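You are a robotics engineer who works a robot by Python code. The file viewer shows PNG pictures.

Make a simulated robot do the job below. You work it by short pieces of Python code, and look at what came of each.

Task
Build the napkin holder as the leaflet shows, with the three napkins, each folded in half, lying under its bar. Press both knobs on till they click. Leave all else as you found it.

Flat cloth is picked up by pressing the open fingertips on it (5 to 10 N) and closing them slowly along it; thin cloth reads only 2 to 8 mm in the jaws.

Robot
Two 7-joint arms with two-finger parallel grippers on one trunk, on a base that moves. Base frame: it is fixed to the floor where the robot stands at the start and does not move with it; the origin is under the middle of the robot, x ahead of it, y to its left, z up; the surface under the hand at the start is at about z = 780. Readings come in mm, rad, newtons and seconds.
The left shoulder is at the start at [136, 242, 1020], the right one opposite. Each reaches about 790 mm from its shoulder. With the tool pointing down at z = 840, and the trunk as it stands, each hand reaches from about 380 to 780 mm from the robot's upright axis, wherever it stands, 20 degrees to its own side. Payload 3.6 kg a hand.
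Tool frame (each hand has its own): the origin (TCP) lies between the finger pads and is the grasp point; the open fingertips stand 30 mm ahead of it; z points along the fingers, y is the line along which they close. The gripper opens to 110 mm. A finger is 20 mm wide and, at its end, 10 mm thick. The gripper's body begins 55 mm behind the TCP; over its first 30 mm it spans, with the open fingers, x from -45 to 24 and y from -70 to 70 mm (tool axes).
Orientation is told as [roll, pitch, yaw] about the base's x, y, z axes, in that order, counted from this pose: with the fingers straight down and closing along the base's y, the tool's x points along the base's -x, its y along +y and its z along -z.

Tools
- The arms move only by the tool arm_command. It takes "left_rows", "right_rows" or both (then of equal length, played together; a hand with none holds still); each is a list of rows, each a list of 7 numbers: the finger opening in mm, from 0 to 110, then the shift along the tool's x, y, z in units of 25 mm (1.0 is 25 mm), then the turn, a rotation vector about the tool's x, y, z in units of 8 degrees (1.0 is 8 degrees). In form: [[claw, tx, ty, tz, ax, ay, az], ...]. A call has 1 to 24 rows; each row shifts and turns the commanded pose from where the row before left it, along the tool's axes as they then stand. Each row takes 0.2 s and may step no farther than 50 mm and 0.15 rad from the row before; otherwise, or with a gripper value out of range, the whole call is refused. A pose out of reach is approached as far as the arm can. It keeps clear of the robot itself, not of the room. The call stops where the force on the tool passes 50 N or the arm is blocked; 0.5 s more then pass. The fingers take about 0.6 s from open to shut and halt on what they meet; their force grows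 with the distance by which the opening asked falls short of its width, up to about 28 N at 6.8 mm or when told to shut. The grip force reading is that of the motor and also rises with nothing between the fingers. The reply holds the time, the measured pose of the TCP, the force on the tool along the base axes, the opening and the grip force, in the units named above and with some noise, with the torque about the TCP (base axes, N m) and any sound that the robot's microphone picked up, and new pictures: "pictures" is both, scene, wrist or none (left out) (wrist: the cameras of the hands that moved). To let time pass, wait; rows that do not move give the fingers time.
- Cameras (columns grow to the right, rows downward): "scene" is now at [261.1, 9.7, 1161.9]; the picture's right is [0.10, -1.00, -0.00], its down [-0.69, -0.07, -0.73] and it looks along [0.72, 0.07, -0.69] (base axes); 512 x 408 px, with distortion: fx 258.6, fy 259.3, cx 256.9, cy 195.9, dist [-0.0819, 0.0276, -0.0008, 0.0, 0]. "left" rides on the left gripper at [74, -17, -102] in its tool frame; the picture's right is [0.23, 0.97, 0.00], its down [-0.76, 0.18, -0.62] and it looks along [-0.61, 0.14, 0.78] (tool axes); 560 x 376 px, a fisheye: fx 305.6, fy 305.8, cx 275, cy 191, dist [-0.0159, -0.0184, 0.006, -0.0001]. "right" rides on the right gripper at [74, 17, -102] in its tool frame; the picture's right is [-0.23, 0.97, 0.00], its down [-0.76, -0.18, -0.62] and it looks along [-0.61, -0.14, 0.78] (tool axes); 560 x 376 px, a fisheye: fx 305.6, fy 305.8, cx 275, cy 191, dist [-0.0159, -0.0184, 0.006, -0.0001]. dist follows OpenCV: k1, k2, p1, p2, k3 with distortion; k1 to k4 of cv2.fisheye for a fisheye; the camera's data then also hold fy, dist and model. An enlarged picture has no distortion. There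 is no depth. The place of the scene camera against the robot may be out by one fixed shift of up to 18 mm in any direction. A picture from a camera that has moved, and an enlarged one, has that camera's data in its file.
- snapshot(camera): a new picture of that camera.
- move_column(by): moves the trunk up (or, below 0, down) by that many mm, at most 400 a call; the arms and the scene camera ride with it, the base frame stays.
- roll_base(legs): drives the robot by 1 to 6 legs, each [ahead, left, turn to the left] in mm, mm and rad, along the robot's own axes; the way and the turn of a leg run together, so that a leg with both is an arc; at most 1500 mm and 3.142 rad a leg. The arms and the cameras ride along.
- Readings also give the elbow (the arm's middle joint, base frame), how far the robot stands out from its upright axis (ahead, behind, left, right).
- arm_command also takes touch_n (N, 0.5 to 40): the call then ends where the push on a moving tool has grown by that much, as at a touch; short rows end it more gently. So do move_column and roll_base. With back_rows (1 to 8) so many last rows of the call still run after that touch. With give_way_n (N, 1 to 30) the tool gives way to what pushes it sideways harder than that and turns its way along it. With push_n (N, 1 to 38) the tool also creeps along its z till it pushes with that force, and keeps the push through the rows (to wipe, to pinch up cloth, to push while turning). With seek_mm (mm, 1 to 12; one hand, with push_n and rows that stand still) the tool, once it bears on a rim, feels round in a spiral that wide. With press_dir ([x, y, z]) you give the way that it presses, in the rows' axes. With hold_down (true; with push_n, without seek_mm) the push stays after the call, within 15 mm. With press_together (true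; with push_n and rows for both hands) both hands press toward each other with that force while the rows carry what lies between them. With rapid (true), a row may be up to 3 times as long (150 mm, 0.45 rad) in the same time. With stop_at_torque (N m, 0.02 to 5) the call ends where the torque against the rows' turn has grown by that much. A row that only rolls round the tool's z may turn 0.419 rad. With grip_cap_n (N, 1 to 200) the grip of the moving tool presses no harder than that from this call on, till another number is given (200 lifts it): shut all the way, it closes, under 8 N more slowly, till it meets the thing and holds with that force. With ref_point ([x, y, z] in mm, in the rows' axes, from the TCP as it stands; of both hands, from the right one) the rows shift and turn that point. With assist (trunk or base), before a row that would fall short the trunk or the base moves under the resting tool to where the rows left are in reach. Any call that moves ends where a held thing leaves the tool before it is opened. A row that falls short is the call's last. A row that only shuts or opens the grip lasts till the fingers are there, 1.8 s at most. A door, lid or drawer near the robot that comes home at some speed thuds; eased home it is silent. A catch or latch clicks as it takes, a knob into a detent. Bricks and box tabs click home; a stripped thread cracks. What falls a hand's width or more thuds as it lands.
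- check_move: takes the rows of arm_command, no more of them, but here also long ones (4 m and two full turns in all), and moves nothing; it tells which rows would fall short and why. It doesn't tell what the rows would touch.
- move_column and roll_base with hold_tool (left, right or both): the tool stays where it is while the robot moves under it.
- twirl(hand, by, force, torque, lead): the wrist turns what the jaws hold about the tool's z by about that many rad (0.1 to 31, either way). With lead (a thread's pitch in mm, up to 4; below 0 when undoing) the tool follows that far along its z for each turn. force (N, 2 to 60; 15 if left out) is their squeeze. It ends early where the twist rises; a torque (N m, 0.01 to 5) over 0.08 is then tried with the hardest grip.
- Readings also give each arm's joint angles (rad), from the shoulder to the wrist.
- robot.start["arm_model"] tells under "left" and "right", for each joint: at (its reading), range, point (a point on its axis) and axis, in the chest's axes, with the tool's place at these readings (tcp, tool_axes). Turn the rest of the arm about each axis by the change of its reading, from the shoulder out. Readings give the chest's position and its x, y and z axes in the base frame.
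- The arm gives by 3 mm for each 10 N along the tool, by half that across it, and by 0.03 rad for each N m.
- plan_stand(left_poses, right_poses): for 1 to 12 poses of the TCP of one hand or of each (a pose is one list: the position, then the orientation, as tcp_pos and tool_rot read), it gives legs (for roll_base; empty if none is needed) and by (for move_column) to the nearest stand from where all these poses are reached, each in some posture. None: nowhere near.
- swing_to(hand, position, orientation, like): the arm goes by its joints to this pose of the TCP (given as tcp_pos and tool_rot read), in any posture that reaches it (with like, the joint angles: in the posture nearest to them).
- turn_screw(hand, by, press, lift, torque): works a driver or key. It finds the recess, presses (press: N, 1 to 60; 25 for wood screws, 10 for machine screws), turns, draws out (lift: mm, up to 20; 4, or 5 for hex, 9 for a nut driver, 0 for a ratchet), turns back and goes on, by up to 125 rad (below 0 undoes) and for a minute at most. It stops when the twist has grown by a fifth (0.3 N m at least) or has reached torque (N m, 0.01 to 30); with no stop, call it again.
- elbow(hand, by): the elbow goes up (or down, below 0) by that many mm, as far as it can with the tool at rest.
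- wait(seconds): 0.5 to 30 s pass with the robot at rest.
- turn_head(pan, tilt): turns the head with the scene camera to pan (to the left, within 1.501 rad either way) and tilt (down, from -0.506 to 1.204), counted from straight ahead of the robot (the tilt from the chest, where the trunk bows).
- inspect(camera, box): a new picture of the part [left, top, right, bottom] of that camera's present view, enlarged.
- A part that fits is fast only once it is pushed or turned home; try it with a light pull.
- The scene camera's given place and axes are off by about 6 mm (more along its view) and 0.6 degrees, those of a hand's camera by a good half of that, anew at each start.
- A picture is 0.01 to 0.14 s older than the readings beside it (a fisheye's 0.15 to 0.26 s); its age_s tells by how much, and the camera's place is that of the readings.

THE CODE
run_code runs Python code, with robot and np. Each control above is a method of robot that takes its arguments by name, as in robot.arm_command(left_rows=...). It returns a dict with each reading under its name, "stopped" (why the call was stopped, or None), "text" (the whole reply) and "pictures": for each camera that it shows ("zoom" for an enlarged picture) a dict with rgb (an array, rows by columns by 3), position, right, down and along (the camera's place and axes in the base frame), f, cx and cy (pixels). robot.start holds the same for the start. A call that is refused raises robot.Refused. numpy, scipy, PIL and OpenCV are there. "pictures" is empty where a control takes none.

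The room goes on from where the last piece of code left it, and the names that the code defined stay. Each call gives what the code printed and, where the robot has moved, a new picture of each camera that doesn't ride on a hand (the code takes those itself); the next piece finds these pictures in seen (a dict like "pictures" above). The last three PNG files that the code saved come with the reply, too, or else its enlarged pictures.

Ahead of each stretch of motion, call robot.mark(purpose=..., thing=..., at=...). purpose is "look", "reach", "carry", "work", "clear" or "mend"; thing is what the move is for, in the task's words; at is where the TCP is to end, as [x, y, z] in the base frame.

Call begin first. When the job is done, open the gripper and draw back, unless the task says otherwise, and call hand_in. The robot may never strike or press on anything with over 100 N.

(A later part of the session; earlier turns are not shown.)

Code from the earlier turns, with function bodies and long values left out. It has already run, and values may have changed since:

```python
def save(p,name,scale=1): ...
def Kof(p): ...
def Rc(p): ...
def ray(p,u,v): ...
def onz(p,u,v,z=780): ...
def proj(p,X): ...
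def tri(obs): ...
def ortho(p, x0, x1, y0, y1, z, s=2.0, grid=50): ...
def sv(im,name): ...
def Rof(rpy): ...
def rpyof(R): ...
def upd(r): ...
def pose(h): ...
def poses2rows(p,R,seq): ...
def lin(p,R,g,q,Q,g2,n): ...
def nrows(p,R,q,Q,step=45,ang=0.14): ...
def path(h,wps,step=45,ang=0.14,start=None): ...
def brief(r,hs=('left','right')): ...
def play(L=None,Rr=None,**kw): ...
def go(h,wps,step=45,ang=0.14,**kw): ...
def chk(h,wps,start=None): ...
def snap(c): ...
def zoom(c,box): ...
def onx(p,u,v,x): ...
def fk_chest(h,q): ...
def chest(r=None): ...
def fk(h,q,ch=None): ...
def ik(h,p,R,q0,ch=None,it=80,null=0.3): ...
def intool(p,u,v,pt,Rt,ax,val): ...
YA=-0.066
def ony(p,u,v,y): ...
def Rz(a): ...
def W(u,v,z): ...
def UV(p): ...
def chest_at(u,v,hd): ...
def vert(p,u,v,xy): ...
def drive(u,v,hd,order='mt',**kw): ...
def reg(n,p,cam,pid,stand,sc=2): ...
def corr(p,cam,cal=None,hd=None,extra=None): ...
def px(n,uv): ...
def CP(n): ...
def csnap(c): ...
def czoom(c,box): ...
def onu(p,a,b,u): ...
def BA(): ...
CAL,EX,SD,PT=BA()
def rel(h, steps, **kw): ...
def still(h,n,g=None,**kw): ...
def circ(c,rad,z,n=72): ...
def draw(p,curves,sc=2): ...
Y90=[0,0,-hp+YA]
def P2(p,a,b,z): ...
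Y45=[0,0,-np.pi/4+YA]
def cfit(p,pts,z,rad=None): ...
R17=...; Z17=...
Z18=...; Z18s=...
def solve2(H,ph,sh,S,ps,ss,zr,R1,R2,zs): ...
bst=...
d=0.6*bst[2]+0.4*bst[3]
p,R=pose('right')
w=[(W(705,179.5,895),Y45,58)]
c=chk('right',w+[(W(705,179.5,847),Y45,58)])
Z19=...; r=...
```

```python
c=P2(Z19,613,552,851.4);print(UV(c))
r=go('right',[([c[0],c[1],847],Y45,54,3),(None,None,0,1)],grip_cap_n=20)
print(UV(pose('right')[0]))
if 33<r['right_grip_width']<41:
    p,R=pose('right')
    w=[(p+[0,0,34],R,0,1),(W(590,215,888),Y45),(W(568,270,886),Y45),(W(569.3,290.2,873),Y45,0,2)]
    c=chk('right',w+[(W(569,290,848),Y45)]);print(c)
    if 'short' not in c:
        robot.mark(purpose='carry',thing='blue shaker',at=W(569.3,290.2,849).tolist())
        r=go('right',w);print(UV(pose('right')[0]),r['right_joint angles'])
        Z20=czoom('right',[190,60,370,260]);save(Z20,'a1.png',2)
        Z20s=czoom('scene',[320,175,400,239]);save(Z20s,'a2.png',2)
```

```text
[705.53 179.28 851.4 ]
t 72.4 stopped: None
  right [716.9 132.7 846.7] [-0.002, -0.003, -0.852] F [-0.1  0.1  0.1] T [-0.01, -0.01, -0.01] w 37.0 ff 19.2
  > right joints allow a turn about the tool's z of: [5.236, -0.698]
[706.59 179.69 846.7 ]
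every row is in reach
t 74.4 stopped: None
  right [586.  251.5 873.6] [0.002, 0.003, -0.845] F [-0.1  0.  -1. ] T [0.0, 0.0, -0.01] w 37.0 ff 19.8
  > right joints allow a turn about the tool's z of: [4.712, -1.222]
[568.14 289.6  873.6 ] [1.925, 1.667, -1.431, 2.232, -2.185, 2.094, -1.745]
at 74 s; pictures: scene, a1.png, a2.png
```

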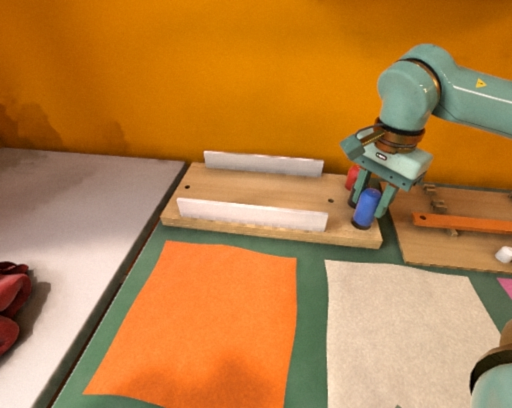

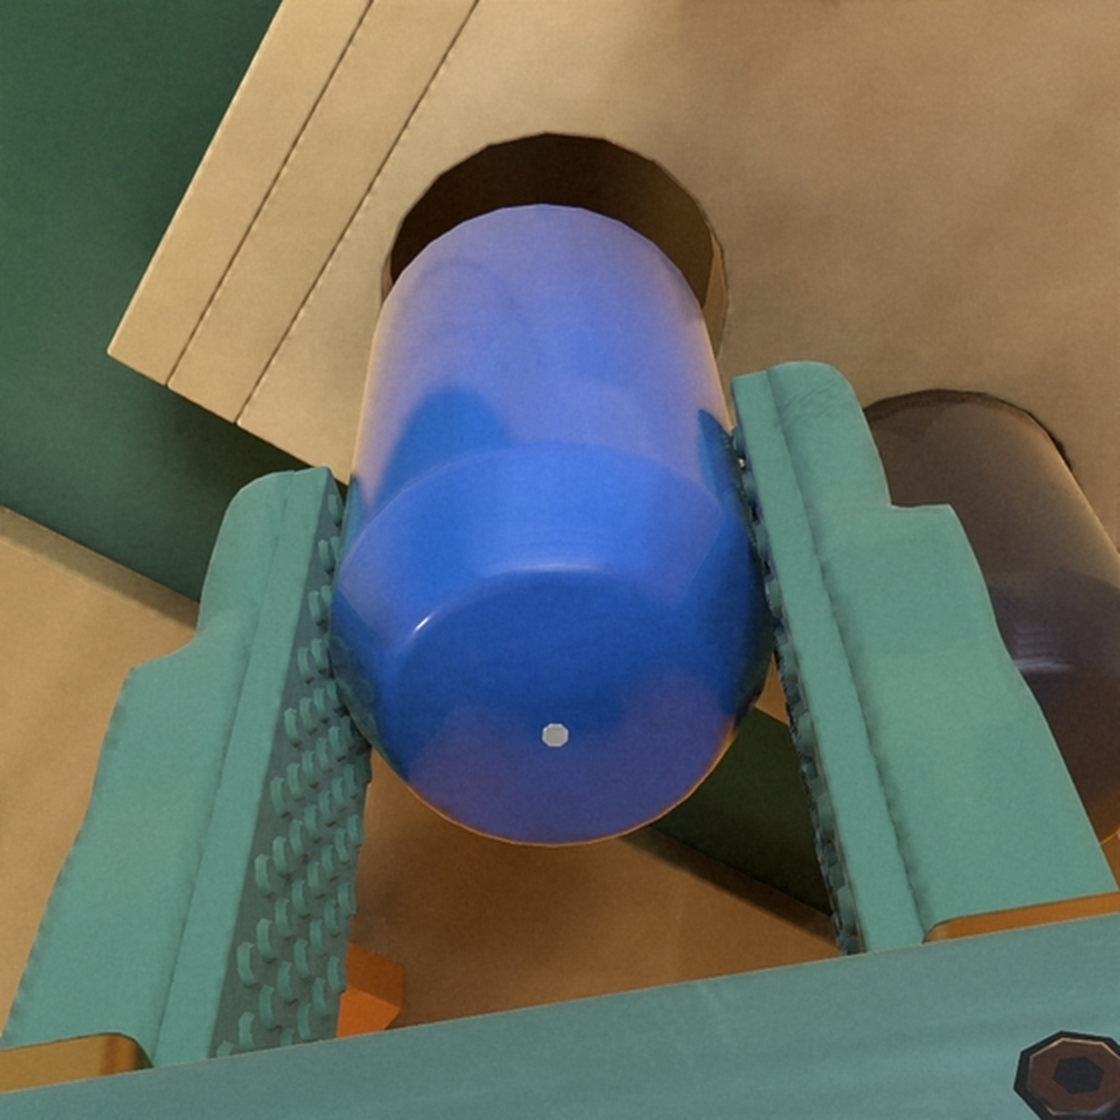

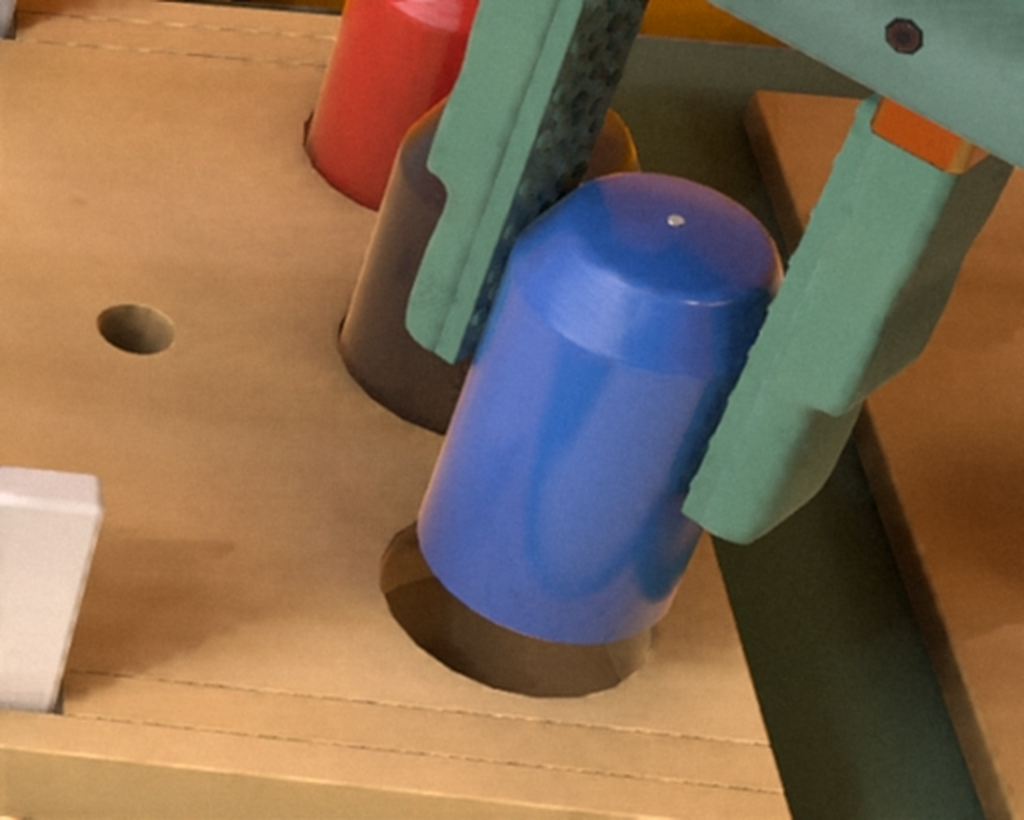

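```python
bst=solve2(Z20,[(381,285),(397,218),(438,172),(492,142),(548,132),(605,139),(658,161),(700,203),(724,255),(728,310)],[(385,303),(408,264),(448,229),(492,210),(542,205),(592,213),(638,234),(676,266),(700,305)],
 Z20s,[(379,580),(390,615),(428,657),(475,683),(530,696),(585,695),(625,680),(650,648)],[(417,530),(428,563),(462,598),(505,624),(555,640),(600,643),(640,631),(668,606)],801.3,20.2,19,np.arange(805,817,.25))
d=0.6*bst[2]+0.4*bst[3]
if bst[0]<1.5 and np.abs(d).max()<4:
    r=rel('right',[(d[0],d[1],-5,0,None,2),(0,0,-8,0,None,2),(0,0,-17,0,None,4)],touch_n=5)
    save(czoom('right',[190,60,370,260]),'a1.png',1);save(czoom('scene',[320,175,400,239]),'a2.png',1)
```

```text
target (array([567.85, 293.21]), np.float64(20.470929281072635)) (array([568.83, 294.7 ]), np.float64(20.381797703780446)) err,z,hand,scene (np.float64(1.4626705755938765), np.float64(812.25), array([-0.29,  3.54]), array([-0.61,  2.11]))
t 76.7 stopped: stopped in row 8 (right hand): the force on the tool changed by as much as was asked; the commanded pose now lies on the row's line, as far along as the tool got
  right [585.8 254.5 848.6] [0.002, 0.0, -0.845] F [ 0.3 -1.  -0.5] T [-0.09, 0.0, 0.0] w 37.0 ff 18.6
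  > right joints allow a turn about the tool's z of: [4.712, -1.222]
  > stopped in row 8 (right hand): the force on the tool changed by as much as was asked; the commanded pose now lies on the row's line, as far along as the tool got
  uv [567.74 292.58 848.6 ]
at 77 s; pictures: scene, a1.png, a2.png
```

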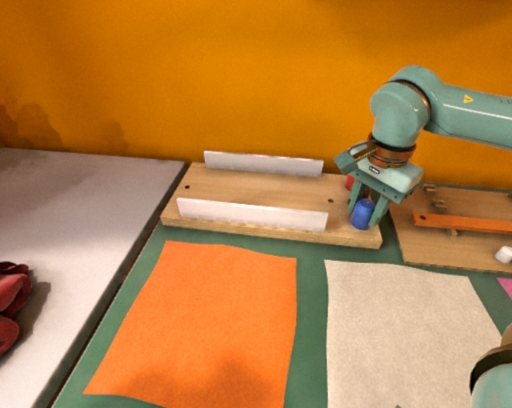

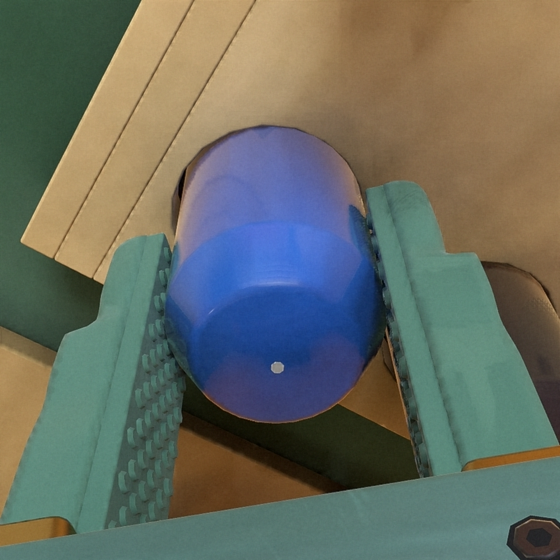

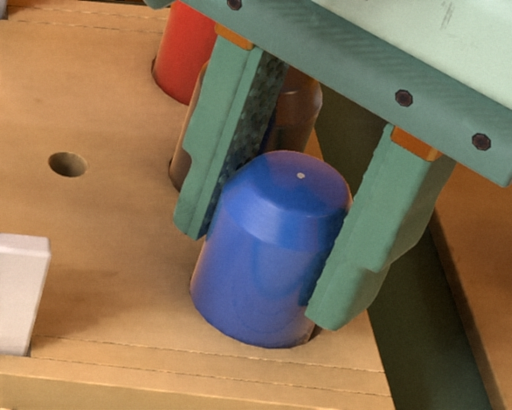

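```python
b4=CP('Z4b')
print([UV(vert(b4,a/2,b/2,PT['post1'])) for a,b in [(960,560),(952,680)]], 'front edges',[UV(vert(b4,a/2,b/2,PT['post1']-W(10,0,0))) for a,b in [(958,591),(950,710)]])
cb=onz(b4,866/2,765/2,783.7);print('block',UV(cb),UV(vert(b4,866/2,733/2,cb)))
robot.mark(purpose='clear',thing='blue shaker',at=W(568,292,900).tolist())
p,R=pose('right')
r=go('right',[(p,R,48,2),(p+[0,0,48],R,50,2)])
robot.mark(purpose='reach',thing='first post',at=W(526.8,-1.5,838).tolist())
w=[(W(535,60,902),Y90,44),(W(526.8,-1.5,896),Y90,44)]
c=chk('right',w+[(W(526.8,-1.5,835),Y90,44)]);print(c)
if 'short' not in c:
    r=go('right',w);print(UV(pose('right')[0]),r['right_joint angles'])
    Z21=czoom('right',[210,70,340,200]);save(Z21,'a2.png',2)
```

```text
[array([529.54,   0.54, 833.81]), array([529.53,   0.1 , 797.1 ])] front edges [array([519.54,   0.68, 834.61]), array([519.53,   0.24, 797.8 ])]
block [513.75  20.16 783.7 ] [513.75  20.32 794.99]
t 78.2 stopped: None
  right [586.  254.2 896.4] [0.002, 0.002, -0.846] F [0.  0.1 0. ] T [-0.02, 0.0, -0.02] w 51.0 ff 0.1
  > right joints allow a turn about the tool's z of: [4.712, -1.222]
every row is in reach
t 80.3 stopped: None
  right [524.5 -36.  896.4] [-0.002, 0.002, -1.639] F [-0.1  0.1 -0.1] T [-0.01, -0.01, -0.02] w 45.1 ff 0.1
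  > right joints allow a turn about the tool's z of: [5.411, -1.047]
[525.73  -1.33 896.4 ] [1.887, 2.445, -1.351, 2.009, -2.241, 2.192, -2.007]
at 80 s; pictures: scene, a2.png
```

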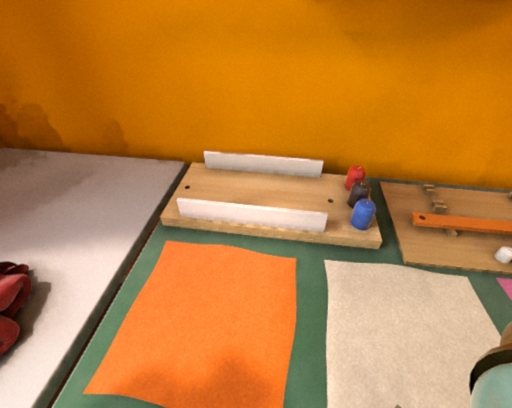

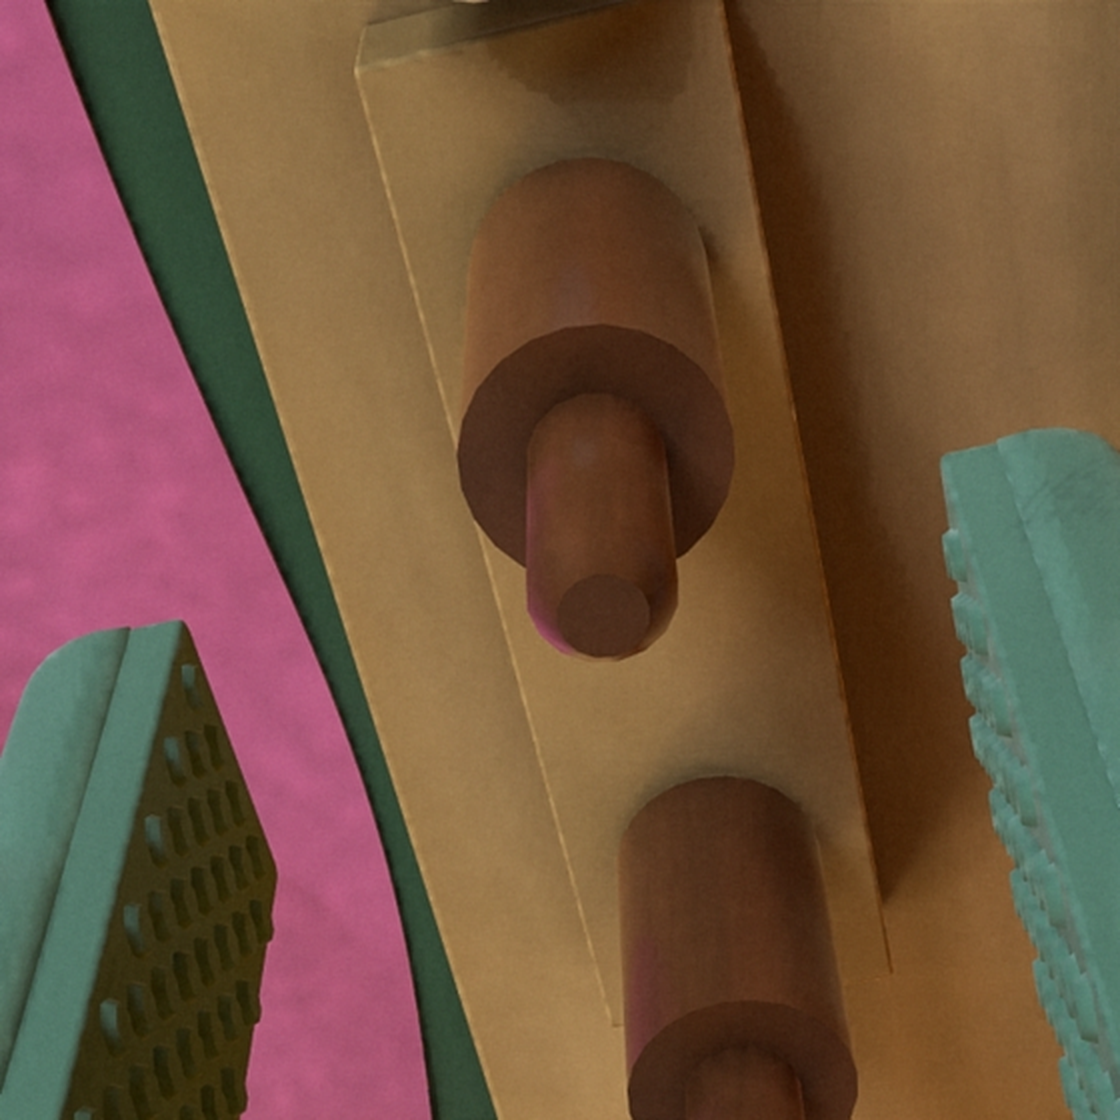

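```python
c=P2(Z21,603.5,615,858.5);c2=cfit(Z21,[(458,455),(475,385),(530,340),(595,324),(665,340),(718,390),(735,455),(722,520),(480,530)],834.3);print(UV(c),c2)
c=W(*(0.5*UV(c)[:2]+0.5*c2[0]),835)
r=go('right',[(c,Y90,36,3),(None,None,0,1)],grip_cap_n=200)
print(UV(pose('right')[0]))
if 16<r['right_grip_width']<23:
    robot.mark(purpose='carry',thing='first post',at=W(629,661.5,839).tolist())
    p,R=pose('right')
    r=go('right',[(p+[0,0,20],R,0,2)],touch_n=12)
    if not r['stopped']:
        w=[(p+W(10,15,68),R,0),(W(570,200,914),Y90),(W(620,420,912),Y90),(W(629,640,880),Y90),(W(629,661.5,862),Y90,0,2)]
        c=chk('right',w+[(W(629,661.5,838),Y90)]);print(c)
        if 'short' not in c:
            r=go('right',w);print(UV(pose('right')[0]),r['right_joint angles'])
            Z22=czoom('right',[220,70,340,230]);save(Z22,'a1.png',2)
            Z22s=czoom('scene',[150,150,225,210]);save(Z22s,'a2.png',2)
```

```text
[527.23  -0.91 858.5 ] (array([526.97,  -1.31]), np.float64(10.194519897017303))
t 82.0 stopped: None
  right [526.3 -35.4 834.9] [0.0, -0.004, -1.637] F [0.  0.1 0. ] T [-0.02, 0.01, -0.01] w 18.9 ff 28.7
  > right joints allow a turn about the tool's z of: [5.236, -1.222]
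[527.49  -0.61 834.9 ]
t 83.1 stopped: None
  right [526.  -35.8 855.1] [0.0, -0.003, -1.639] F [-0.1  0.1 -0.2] T [-0.01, -0.01, -0.01] w 18.9 ff 28.0
  > right joints allow a turn about the tool's z of: [5.236, -1.222]
every row is in reach
t 87.7 stopped: None
  right [670.4 618.9 862.7] [0.002, 0.0, -1.634] F [0.2 0.1 0.1] T [-0.02, 0.02, -0.01] w 18.9 ff 28.5
  > right joints allow a turn about the tool's z of: [4.014, -2.094]
[628.12 661.77 862.7 ] [1.897, 0.38, -1.438, 0.977, -2.346, 2.066, -0.923]
at 88 s; pictures: scene, a1.png, a2.png
```

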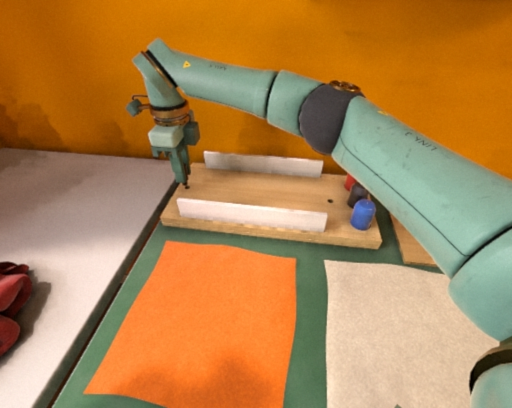

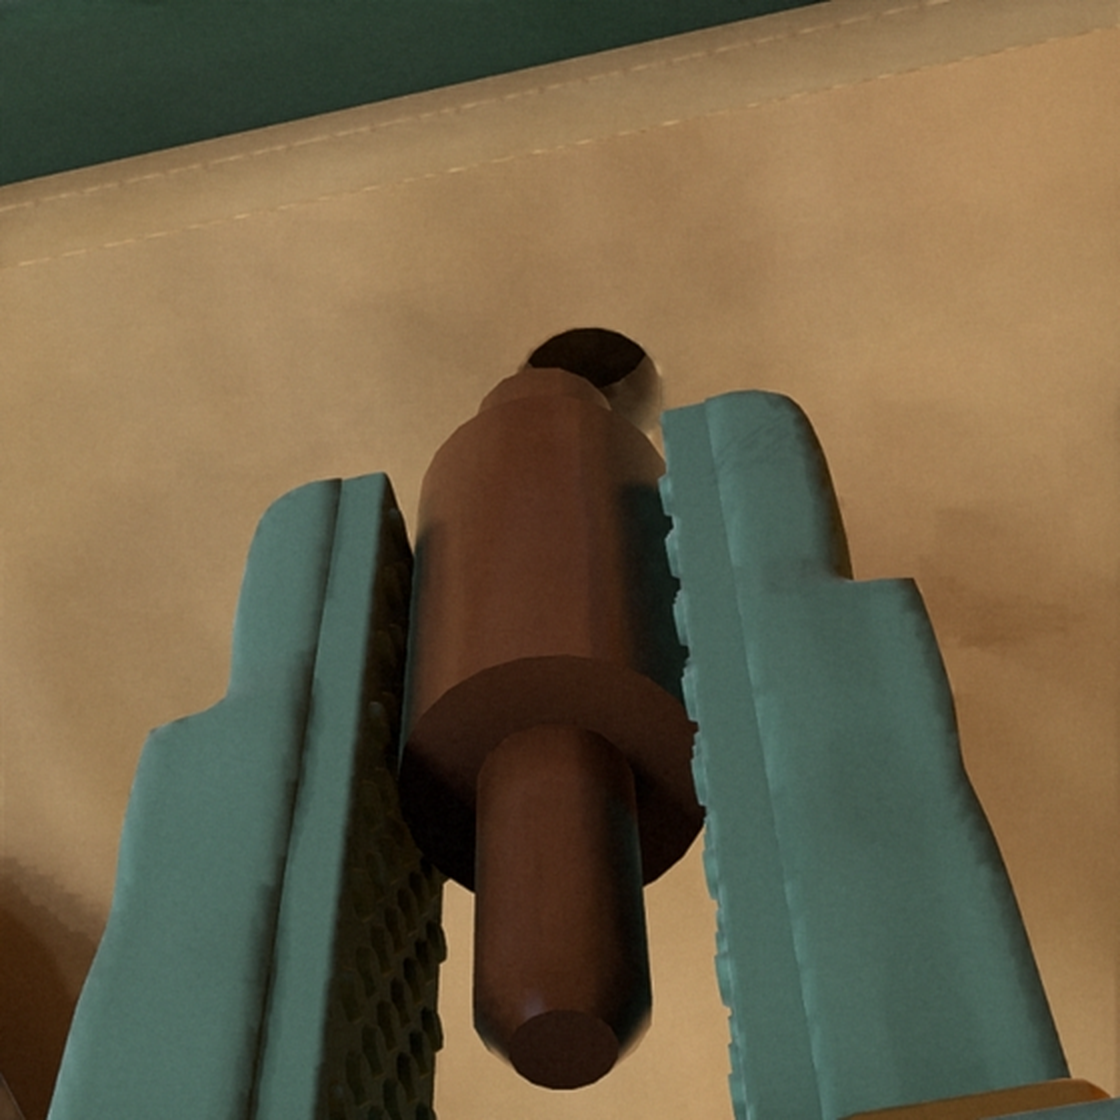

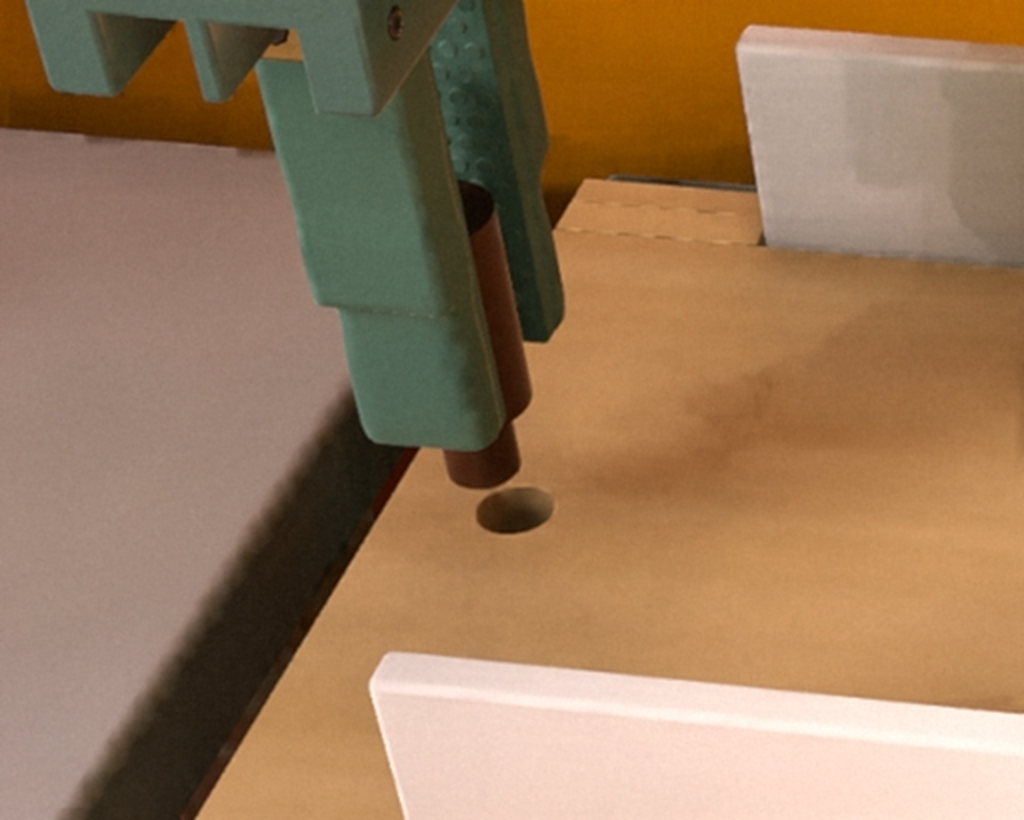

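```python
phH=[(521,368),(540,342),(565,330),(592,327),(622,335),(647,353),(662,382),(663,410)]
shH=[(479,412),(487,392),(508,376),(535,368),(565,369),(592,382),(608,403)]
phS=[(476,513),(485,497),(510,488),(538,489),(554,503),(546,520),(520,532),(492,531)]
shS=[(447,470),(455,483),(475,489),(500,486),(517,473),(520,464)]
print(cfit(Z22,shH,812),cfit(Z22s,shS,812))
bst=solve2(Z22,phH,shH,Z22s,phS,shS,801.3,6.4,5.9,np.arange(805,820,.25))
```

```text
(array([628.4 , 662.45]), np.float64(5.823103385110214)) (array([625.64, 666.53]), np.float64(5.892167533977738))
target (array([631.95, 659.81]), np.float64(6.703733458670578)) (array([628.12, 664.18]), np.float64(6.343838322522229)) err,z,hand,scene (np.float64(0.8566930318080271), np.float64(812.5), array([ 3.52, -2.76]), array([ 3.05, -2.05]))
at 88 s; pictures: none, as the robot has not moved
```

```python
r=rel('right',[(3.35,-2.5,-5,0,None,1),(0,0,-4,0,None,1)])
Z23=czoom('right',[235,80,325,170]);save(Z23,'a1.png',2)
Z23s=czoom('scene',[160,165,215,209]);save(Z23s,'a2.png',2)
```

```text
t 88.4 stopped: None
  right [673.2 616.4 853.1] [0.002, -0.002, -1.634] F [0.  0.2 0. ] T [-0.02, 0.01, -0.01] w 18.9 ff 28.0
  > right joints allow a turn about the tool's z of: [4.014, -2.094]
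  uv [631.08 659.46 853.1 ]
at 88 s; pictures: scene, a1.png, a2.png
```

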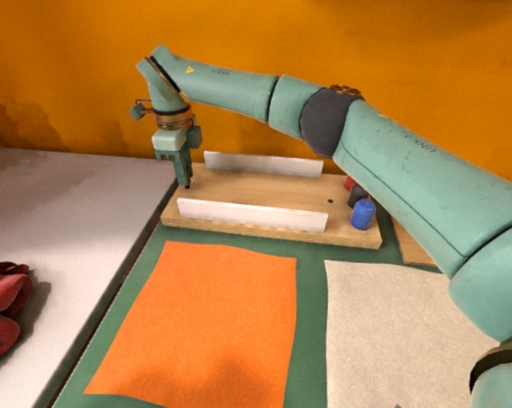

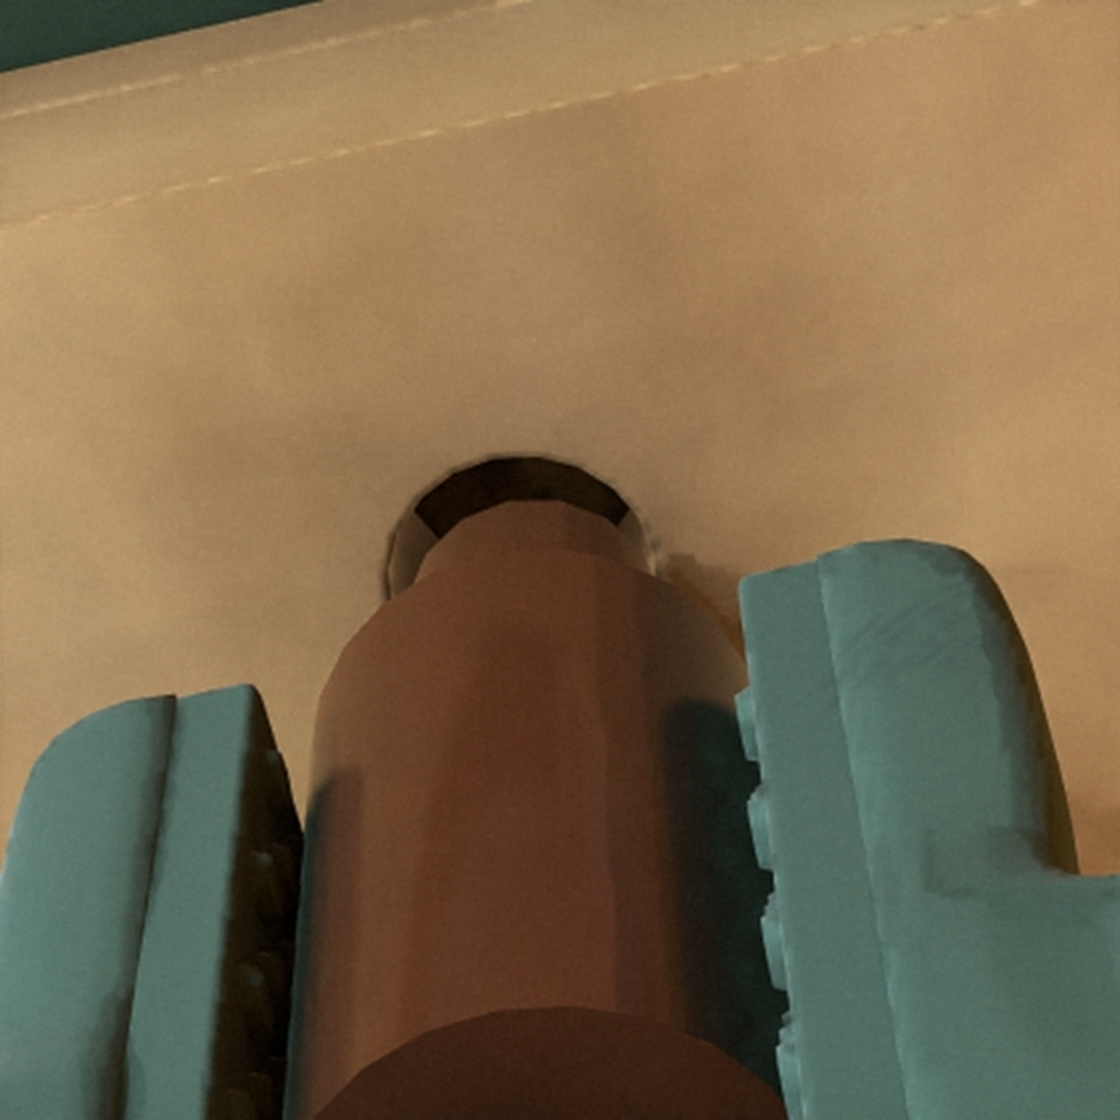

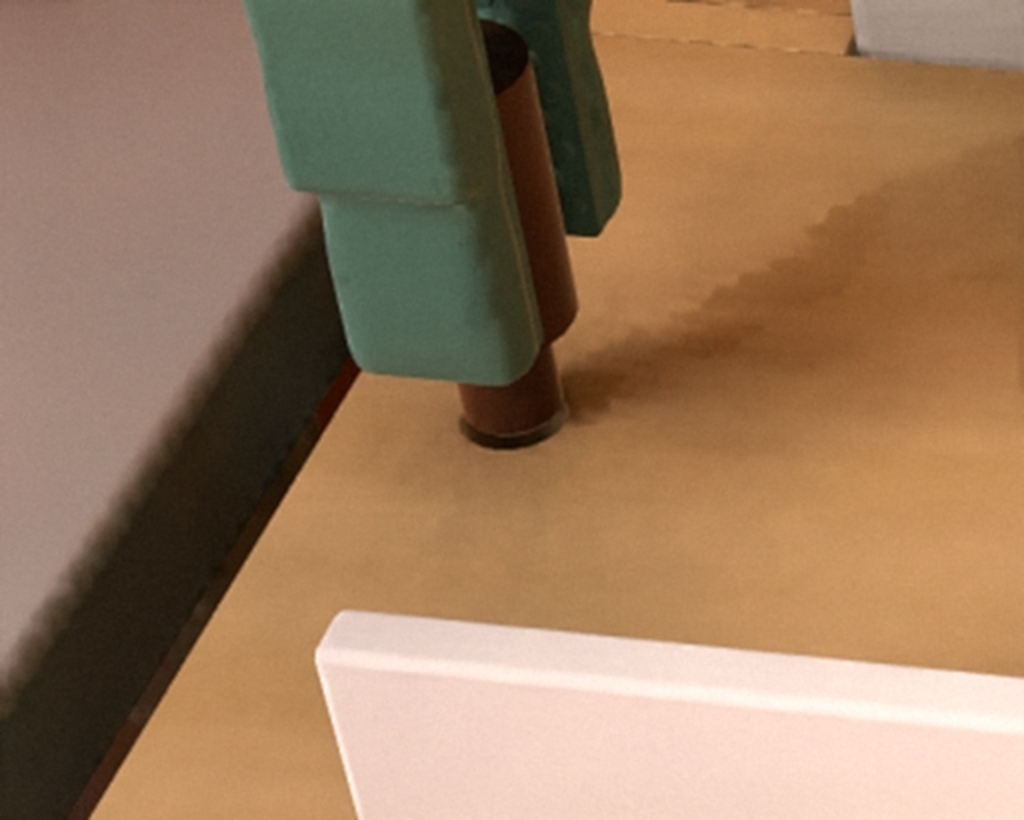

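```python
bst=solve2(Z23,[(386,590),(390,545),(412,504),(445,476),(492,458),(540,457),(585,470),(625,499),(650,540)],[(414,585),(428,552),(460,521),(507,501),(560,501),(600,515),(632,542)],
 Z23s,[(460,425),(470,440),(495,448),(525,446),(552,435),(568,412)],[(465,415),(475,428),(498,436),(528,432),(552,420),(563,402)],801.3,6.5,5.85,np.arange(801.5,806,.1))
d=0.6*bst[2]+0.4*bst[3]
r=rel('right',[(d[0],d[1],-1.5,0,None,1),(0,0,-5,0,None,3),(0,0,-11,0,None,4)],touch_n=6)
save(czoom('scene',[160,165,215,209]),'a2.png',1)
```

```text
target (array([630.98, 660.68]), np.float64(6.4427397049545005)) (array([628.37, 663.99]), np.float64(6.538246034327965)) err,z,hand,scene (np.float64(0.7583978298429143), np.float64(802.9000000000003), array([-0.41,  0.86]), array([0.09, 0.29]))
t 90.3 stopped: None
  right [673.1 617.  837.4] [0.003, -0.002, -1.632] F [ 1.  -0.9  4.1] T [-0.07, -0.03, 0.0] w 18.9 ff 27.3
  > right joints allow a turn about the tool's z of: [4.014, -2.094]
  uv [630.94 660.05 837.4 ]
at 90 s; pictures: scene, a2.png
```

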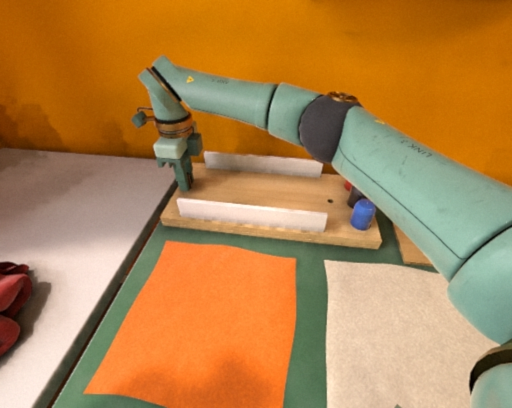

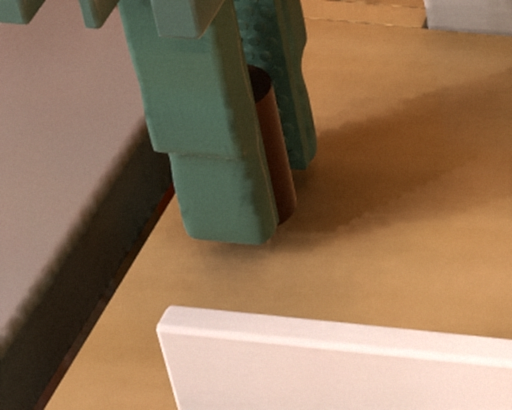

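```python
robot.mark(purpose='work',thing='first post',at=W(631,660,836).tolist())
r=still('right',4,push_n=18)
Z24=czoom('right',[235,80,325,170]);save(Z24,'a1.png',1)
save(czoom('scene',[160,165,215,209]),'a2.png',1)
```

```text
t 91.3 stopped: None
  right [672.9 617.  837.3] [0.005, 0.002, -1.632] F [ 0.3 -0.9 17.6] T [-0.18, -0.1, 0.03] w 18.9 ff 28.5
  > left_mean force: [-0.22, 0.12, -0.18]
  > right_mean force: [0.4, -1.2, 13.92]
  > right joints allow a turn about the tool's z of: [4.014, -2.094]
  uv [630.74 660.04 837.3 ]
at 91 s; pictures: scene, a1.png, a2.png
```

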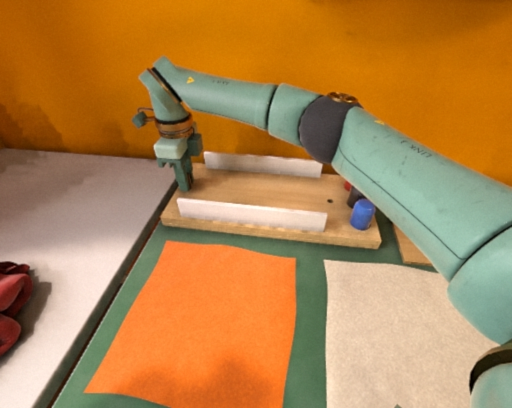

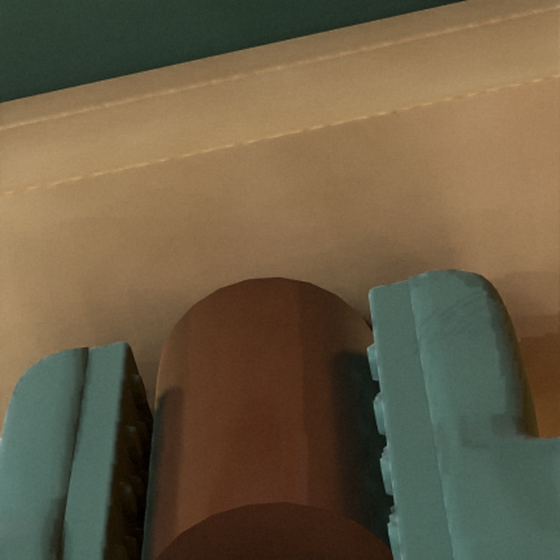

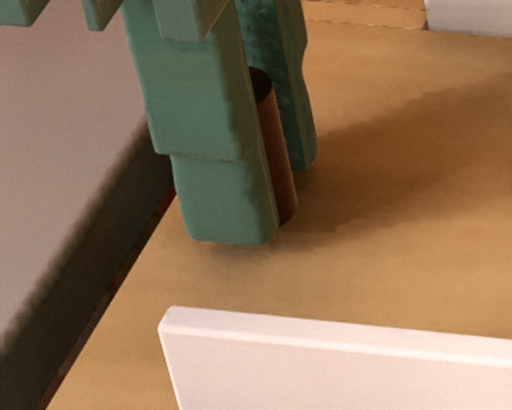

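```python
robot.mark(purpose='clear',thing='first post',at=W(631,660,900).tolist())
p,R=pose('right')
r=go('right',[(p+[0,0,6],R,0,1),(p+[0,0,8],R,40,2),(p+[0,0,72],R,44,2)])
robot.mark(purpose='reach',thing='second post',at=W(525.5,-60.8,835).tolist())
w=[(W(570,200,903),Y90,44),(W(530,-30,902),Y90,44),(W(525.5,-60.8,896),Y90,44)]
c=chk('right',w+[(W(525.5,-60.8,835),Y90,44)]);print(c)
if 'short' not in c:
    r=go('right',w);print(UV(pose('right')[0]),r['right_joint angles'])
    Z25=czoom('right',[210,70,340,200]);save(Z25,'a2.png',2)
    Z25s=czoom('scene',[160,155,215,199]);save(Z25s,'a1.png',2)
```

```text
t 92.8 stopped: None
  right [673.9 616.4 900.7] [0.002, 0.0, -1.639] F [-0.1  0.   0.1] T [0.01, -0.02, -0.01] w 43.7 ff 0.2
  > right joints allow a turn about the tool's z of: [4.189, -2.094]
every row is in reach
t 97.3 stopped: None
  right [522.2 -95.6 895.1] [0.002, 0.0, -1.637] F [-0.1  0.2  0.1] T [-0.03, 0.0, -0.01] w 43.7 ff 0.1
  > right joints allow a turn about the tool's z of: [5.585, -0.873]
[527.37 -60.95 895.1 ] [1.806, 2.478, -1.372, 1.822, -2.169, 2.08, -2.161]
at 97 s; pictures: scene, a2.png, a1.png
```

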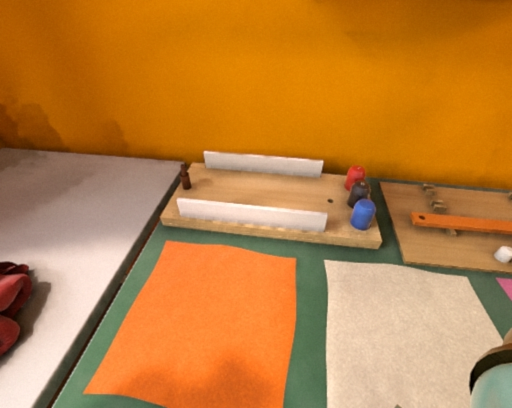

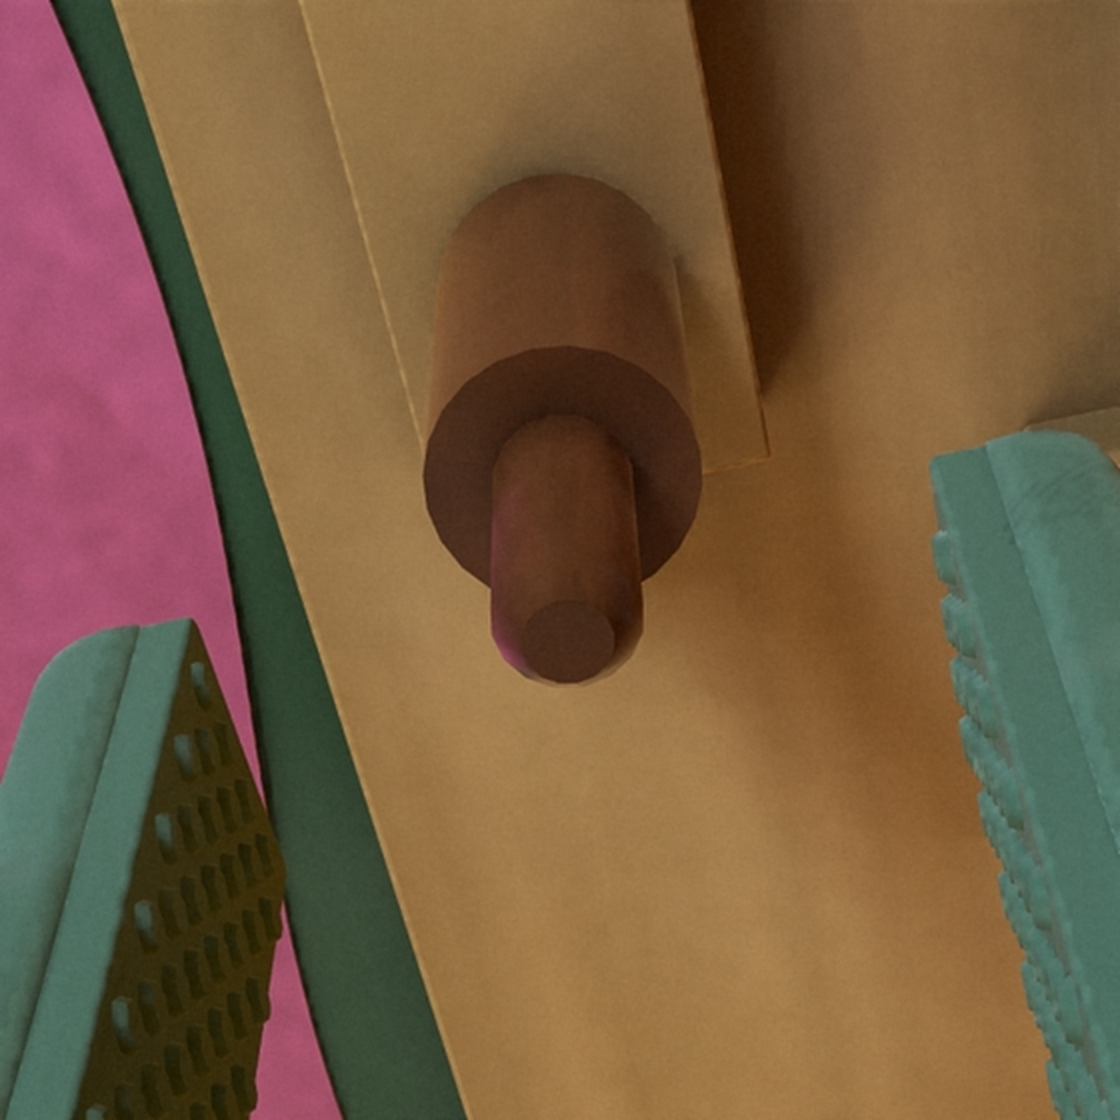

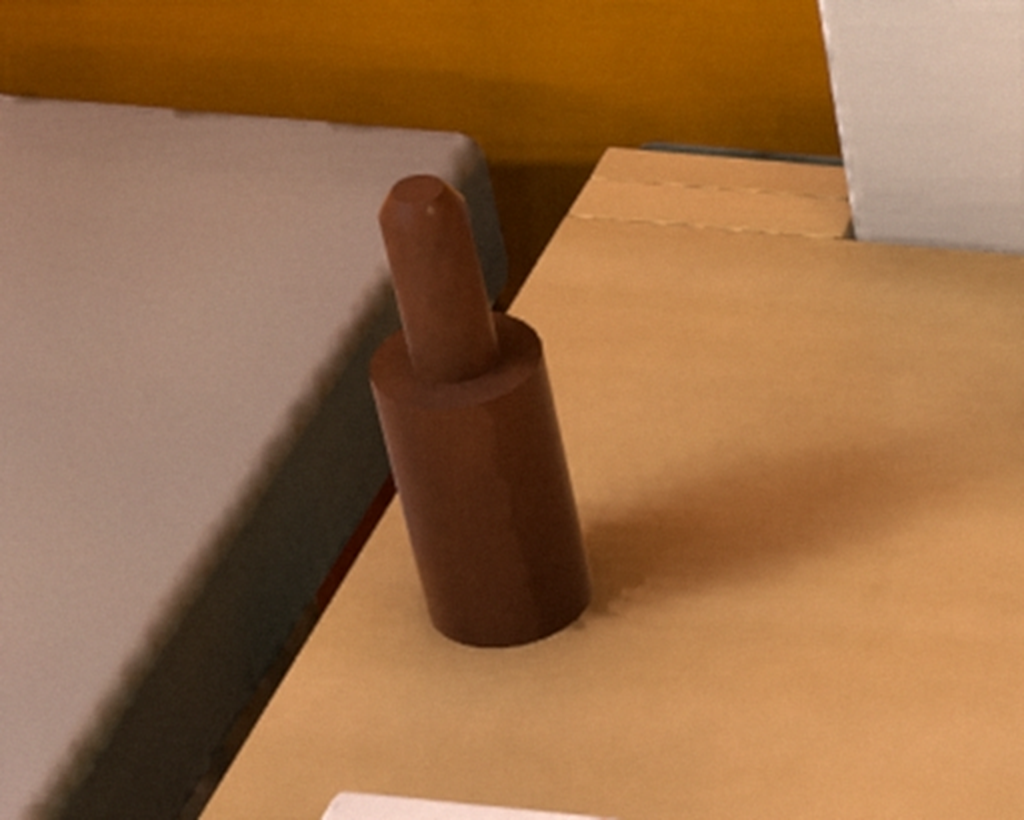

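```python
c=P2(Z25,568.5,641,858.5);c2=cfit(Z25,[(424,478),(442,405),(497,360),(562,346),(632,362),(685,412),(702,478),(688,542),(445,552)],834.3);print(UV(c),c2)
c=W(*(0.5*UV(c)[:2]+0.5*c2[0]),835)
r=go('right',[(c,Y90,36,3),(None,None,0,1)])
print(UV(pose('right')[0]))
if 16<r['right_grip_width']<23:
    robot.mark(purpose='carry',thing='second post',at=W(626.2,344,838).tolist())
    p,R=pose('right')
    w=[(p+[0,0,20],R,0,2),(p+W(10,15,62),R,0,1),(W(590,200,914),Y90),(W(626.2,335,914),Y90),(W(626.2,344,895),Y90,0,1),(W(626.2,344,857),Y90,0,2)]
    c=chk('right',w+[(W(626.2,344,838),Y90)]);print(c)
    if 'short' not in c:
        r=go('right',w);print(UV(pose('right')[0]),r['right_joint angles'])
        Z26=czoom('right',[235,80,325,170]);save(Z26,'a1.png',2)
        Z26s=czoom('scene',[303,175,358,219]);save(Z26s,'a2.png',2)
```

```text
[526.72 -61.08 858.5 ] (array([526.39, -61.37]), np.float64(10.222871798265528))
t 99.2 stopped: None
  right [522.  -95.4 835.2] [-0.002, 0.0, -1.635] F [0.1 0.  0.1] T [0.0, 0.03, -0.01] w 18.9 ff 27.8
  > right joints allow a turn about the tool's z of: [5.411, -1.047]
[527.16 -60.77 835.2 ]
every row is in reach
t 102.8 stopped: None
  right [646.7 301.7 856.3] [-0.002, 0.0, -1.637] F [0.  0.1 0.1] T [-0.01, 0.0, -0.01] w 18.9 ff 27.4
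  > right joints allow a turn about the tool's z of: [4.014, -1.92]
[625.39 343.69 856.3 ] [1.709, 1.424, -1.281, 1.963, -2.251, 2.063, -0.97]
at 103 s; pictures: scene, a1.png, a2.png
```

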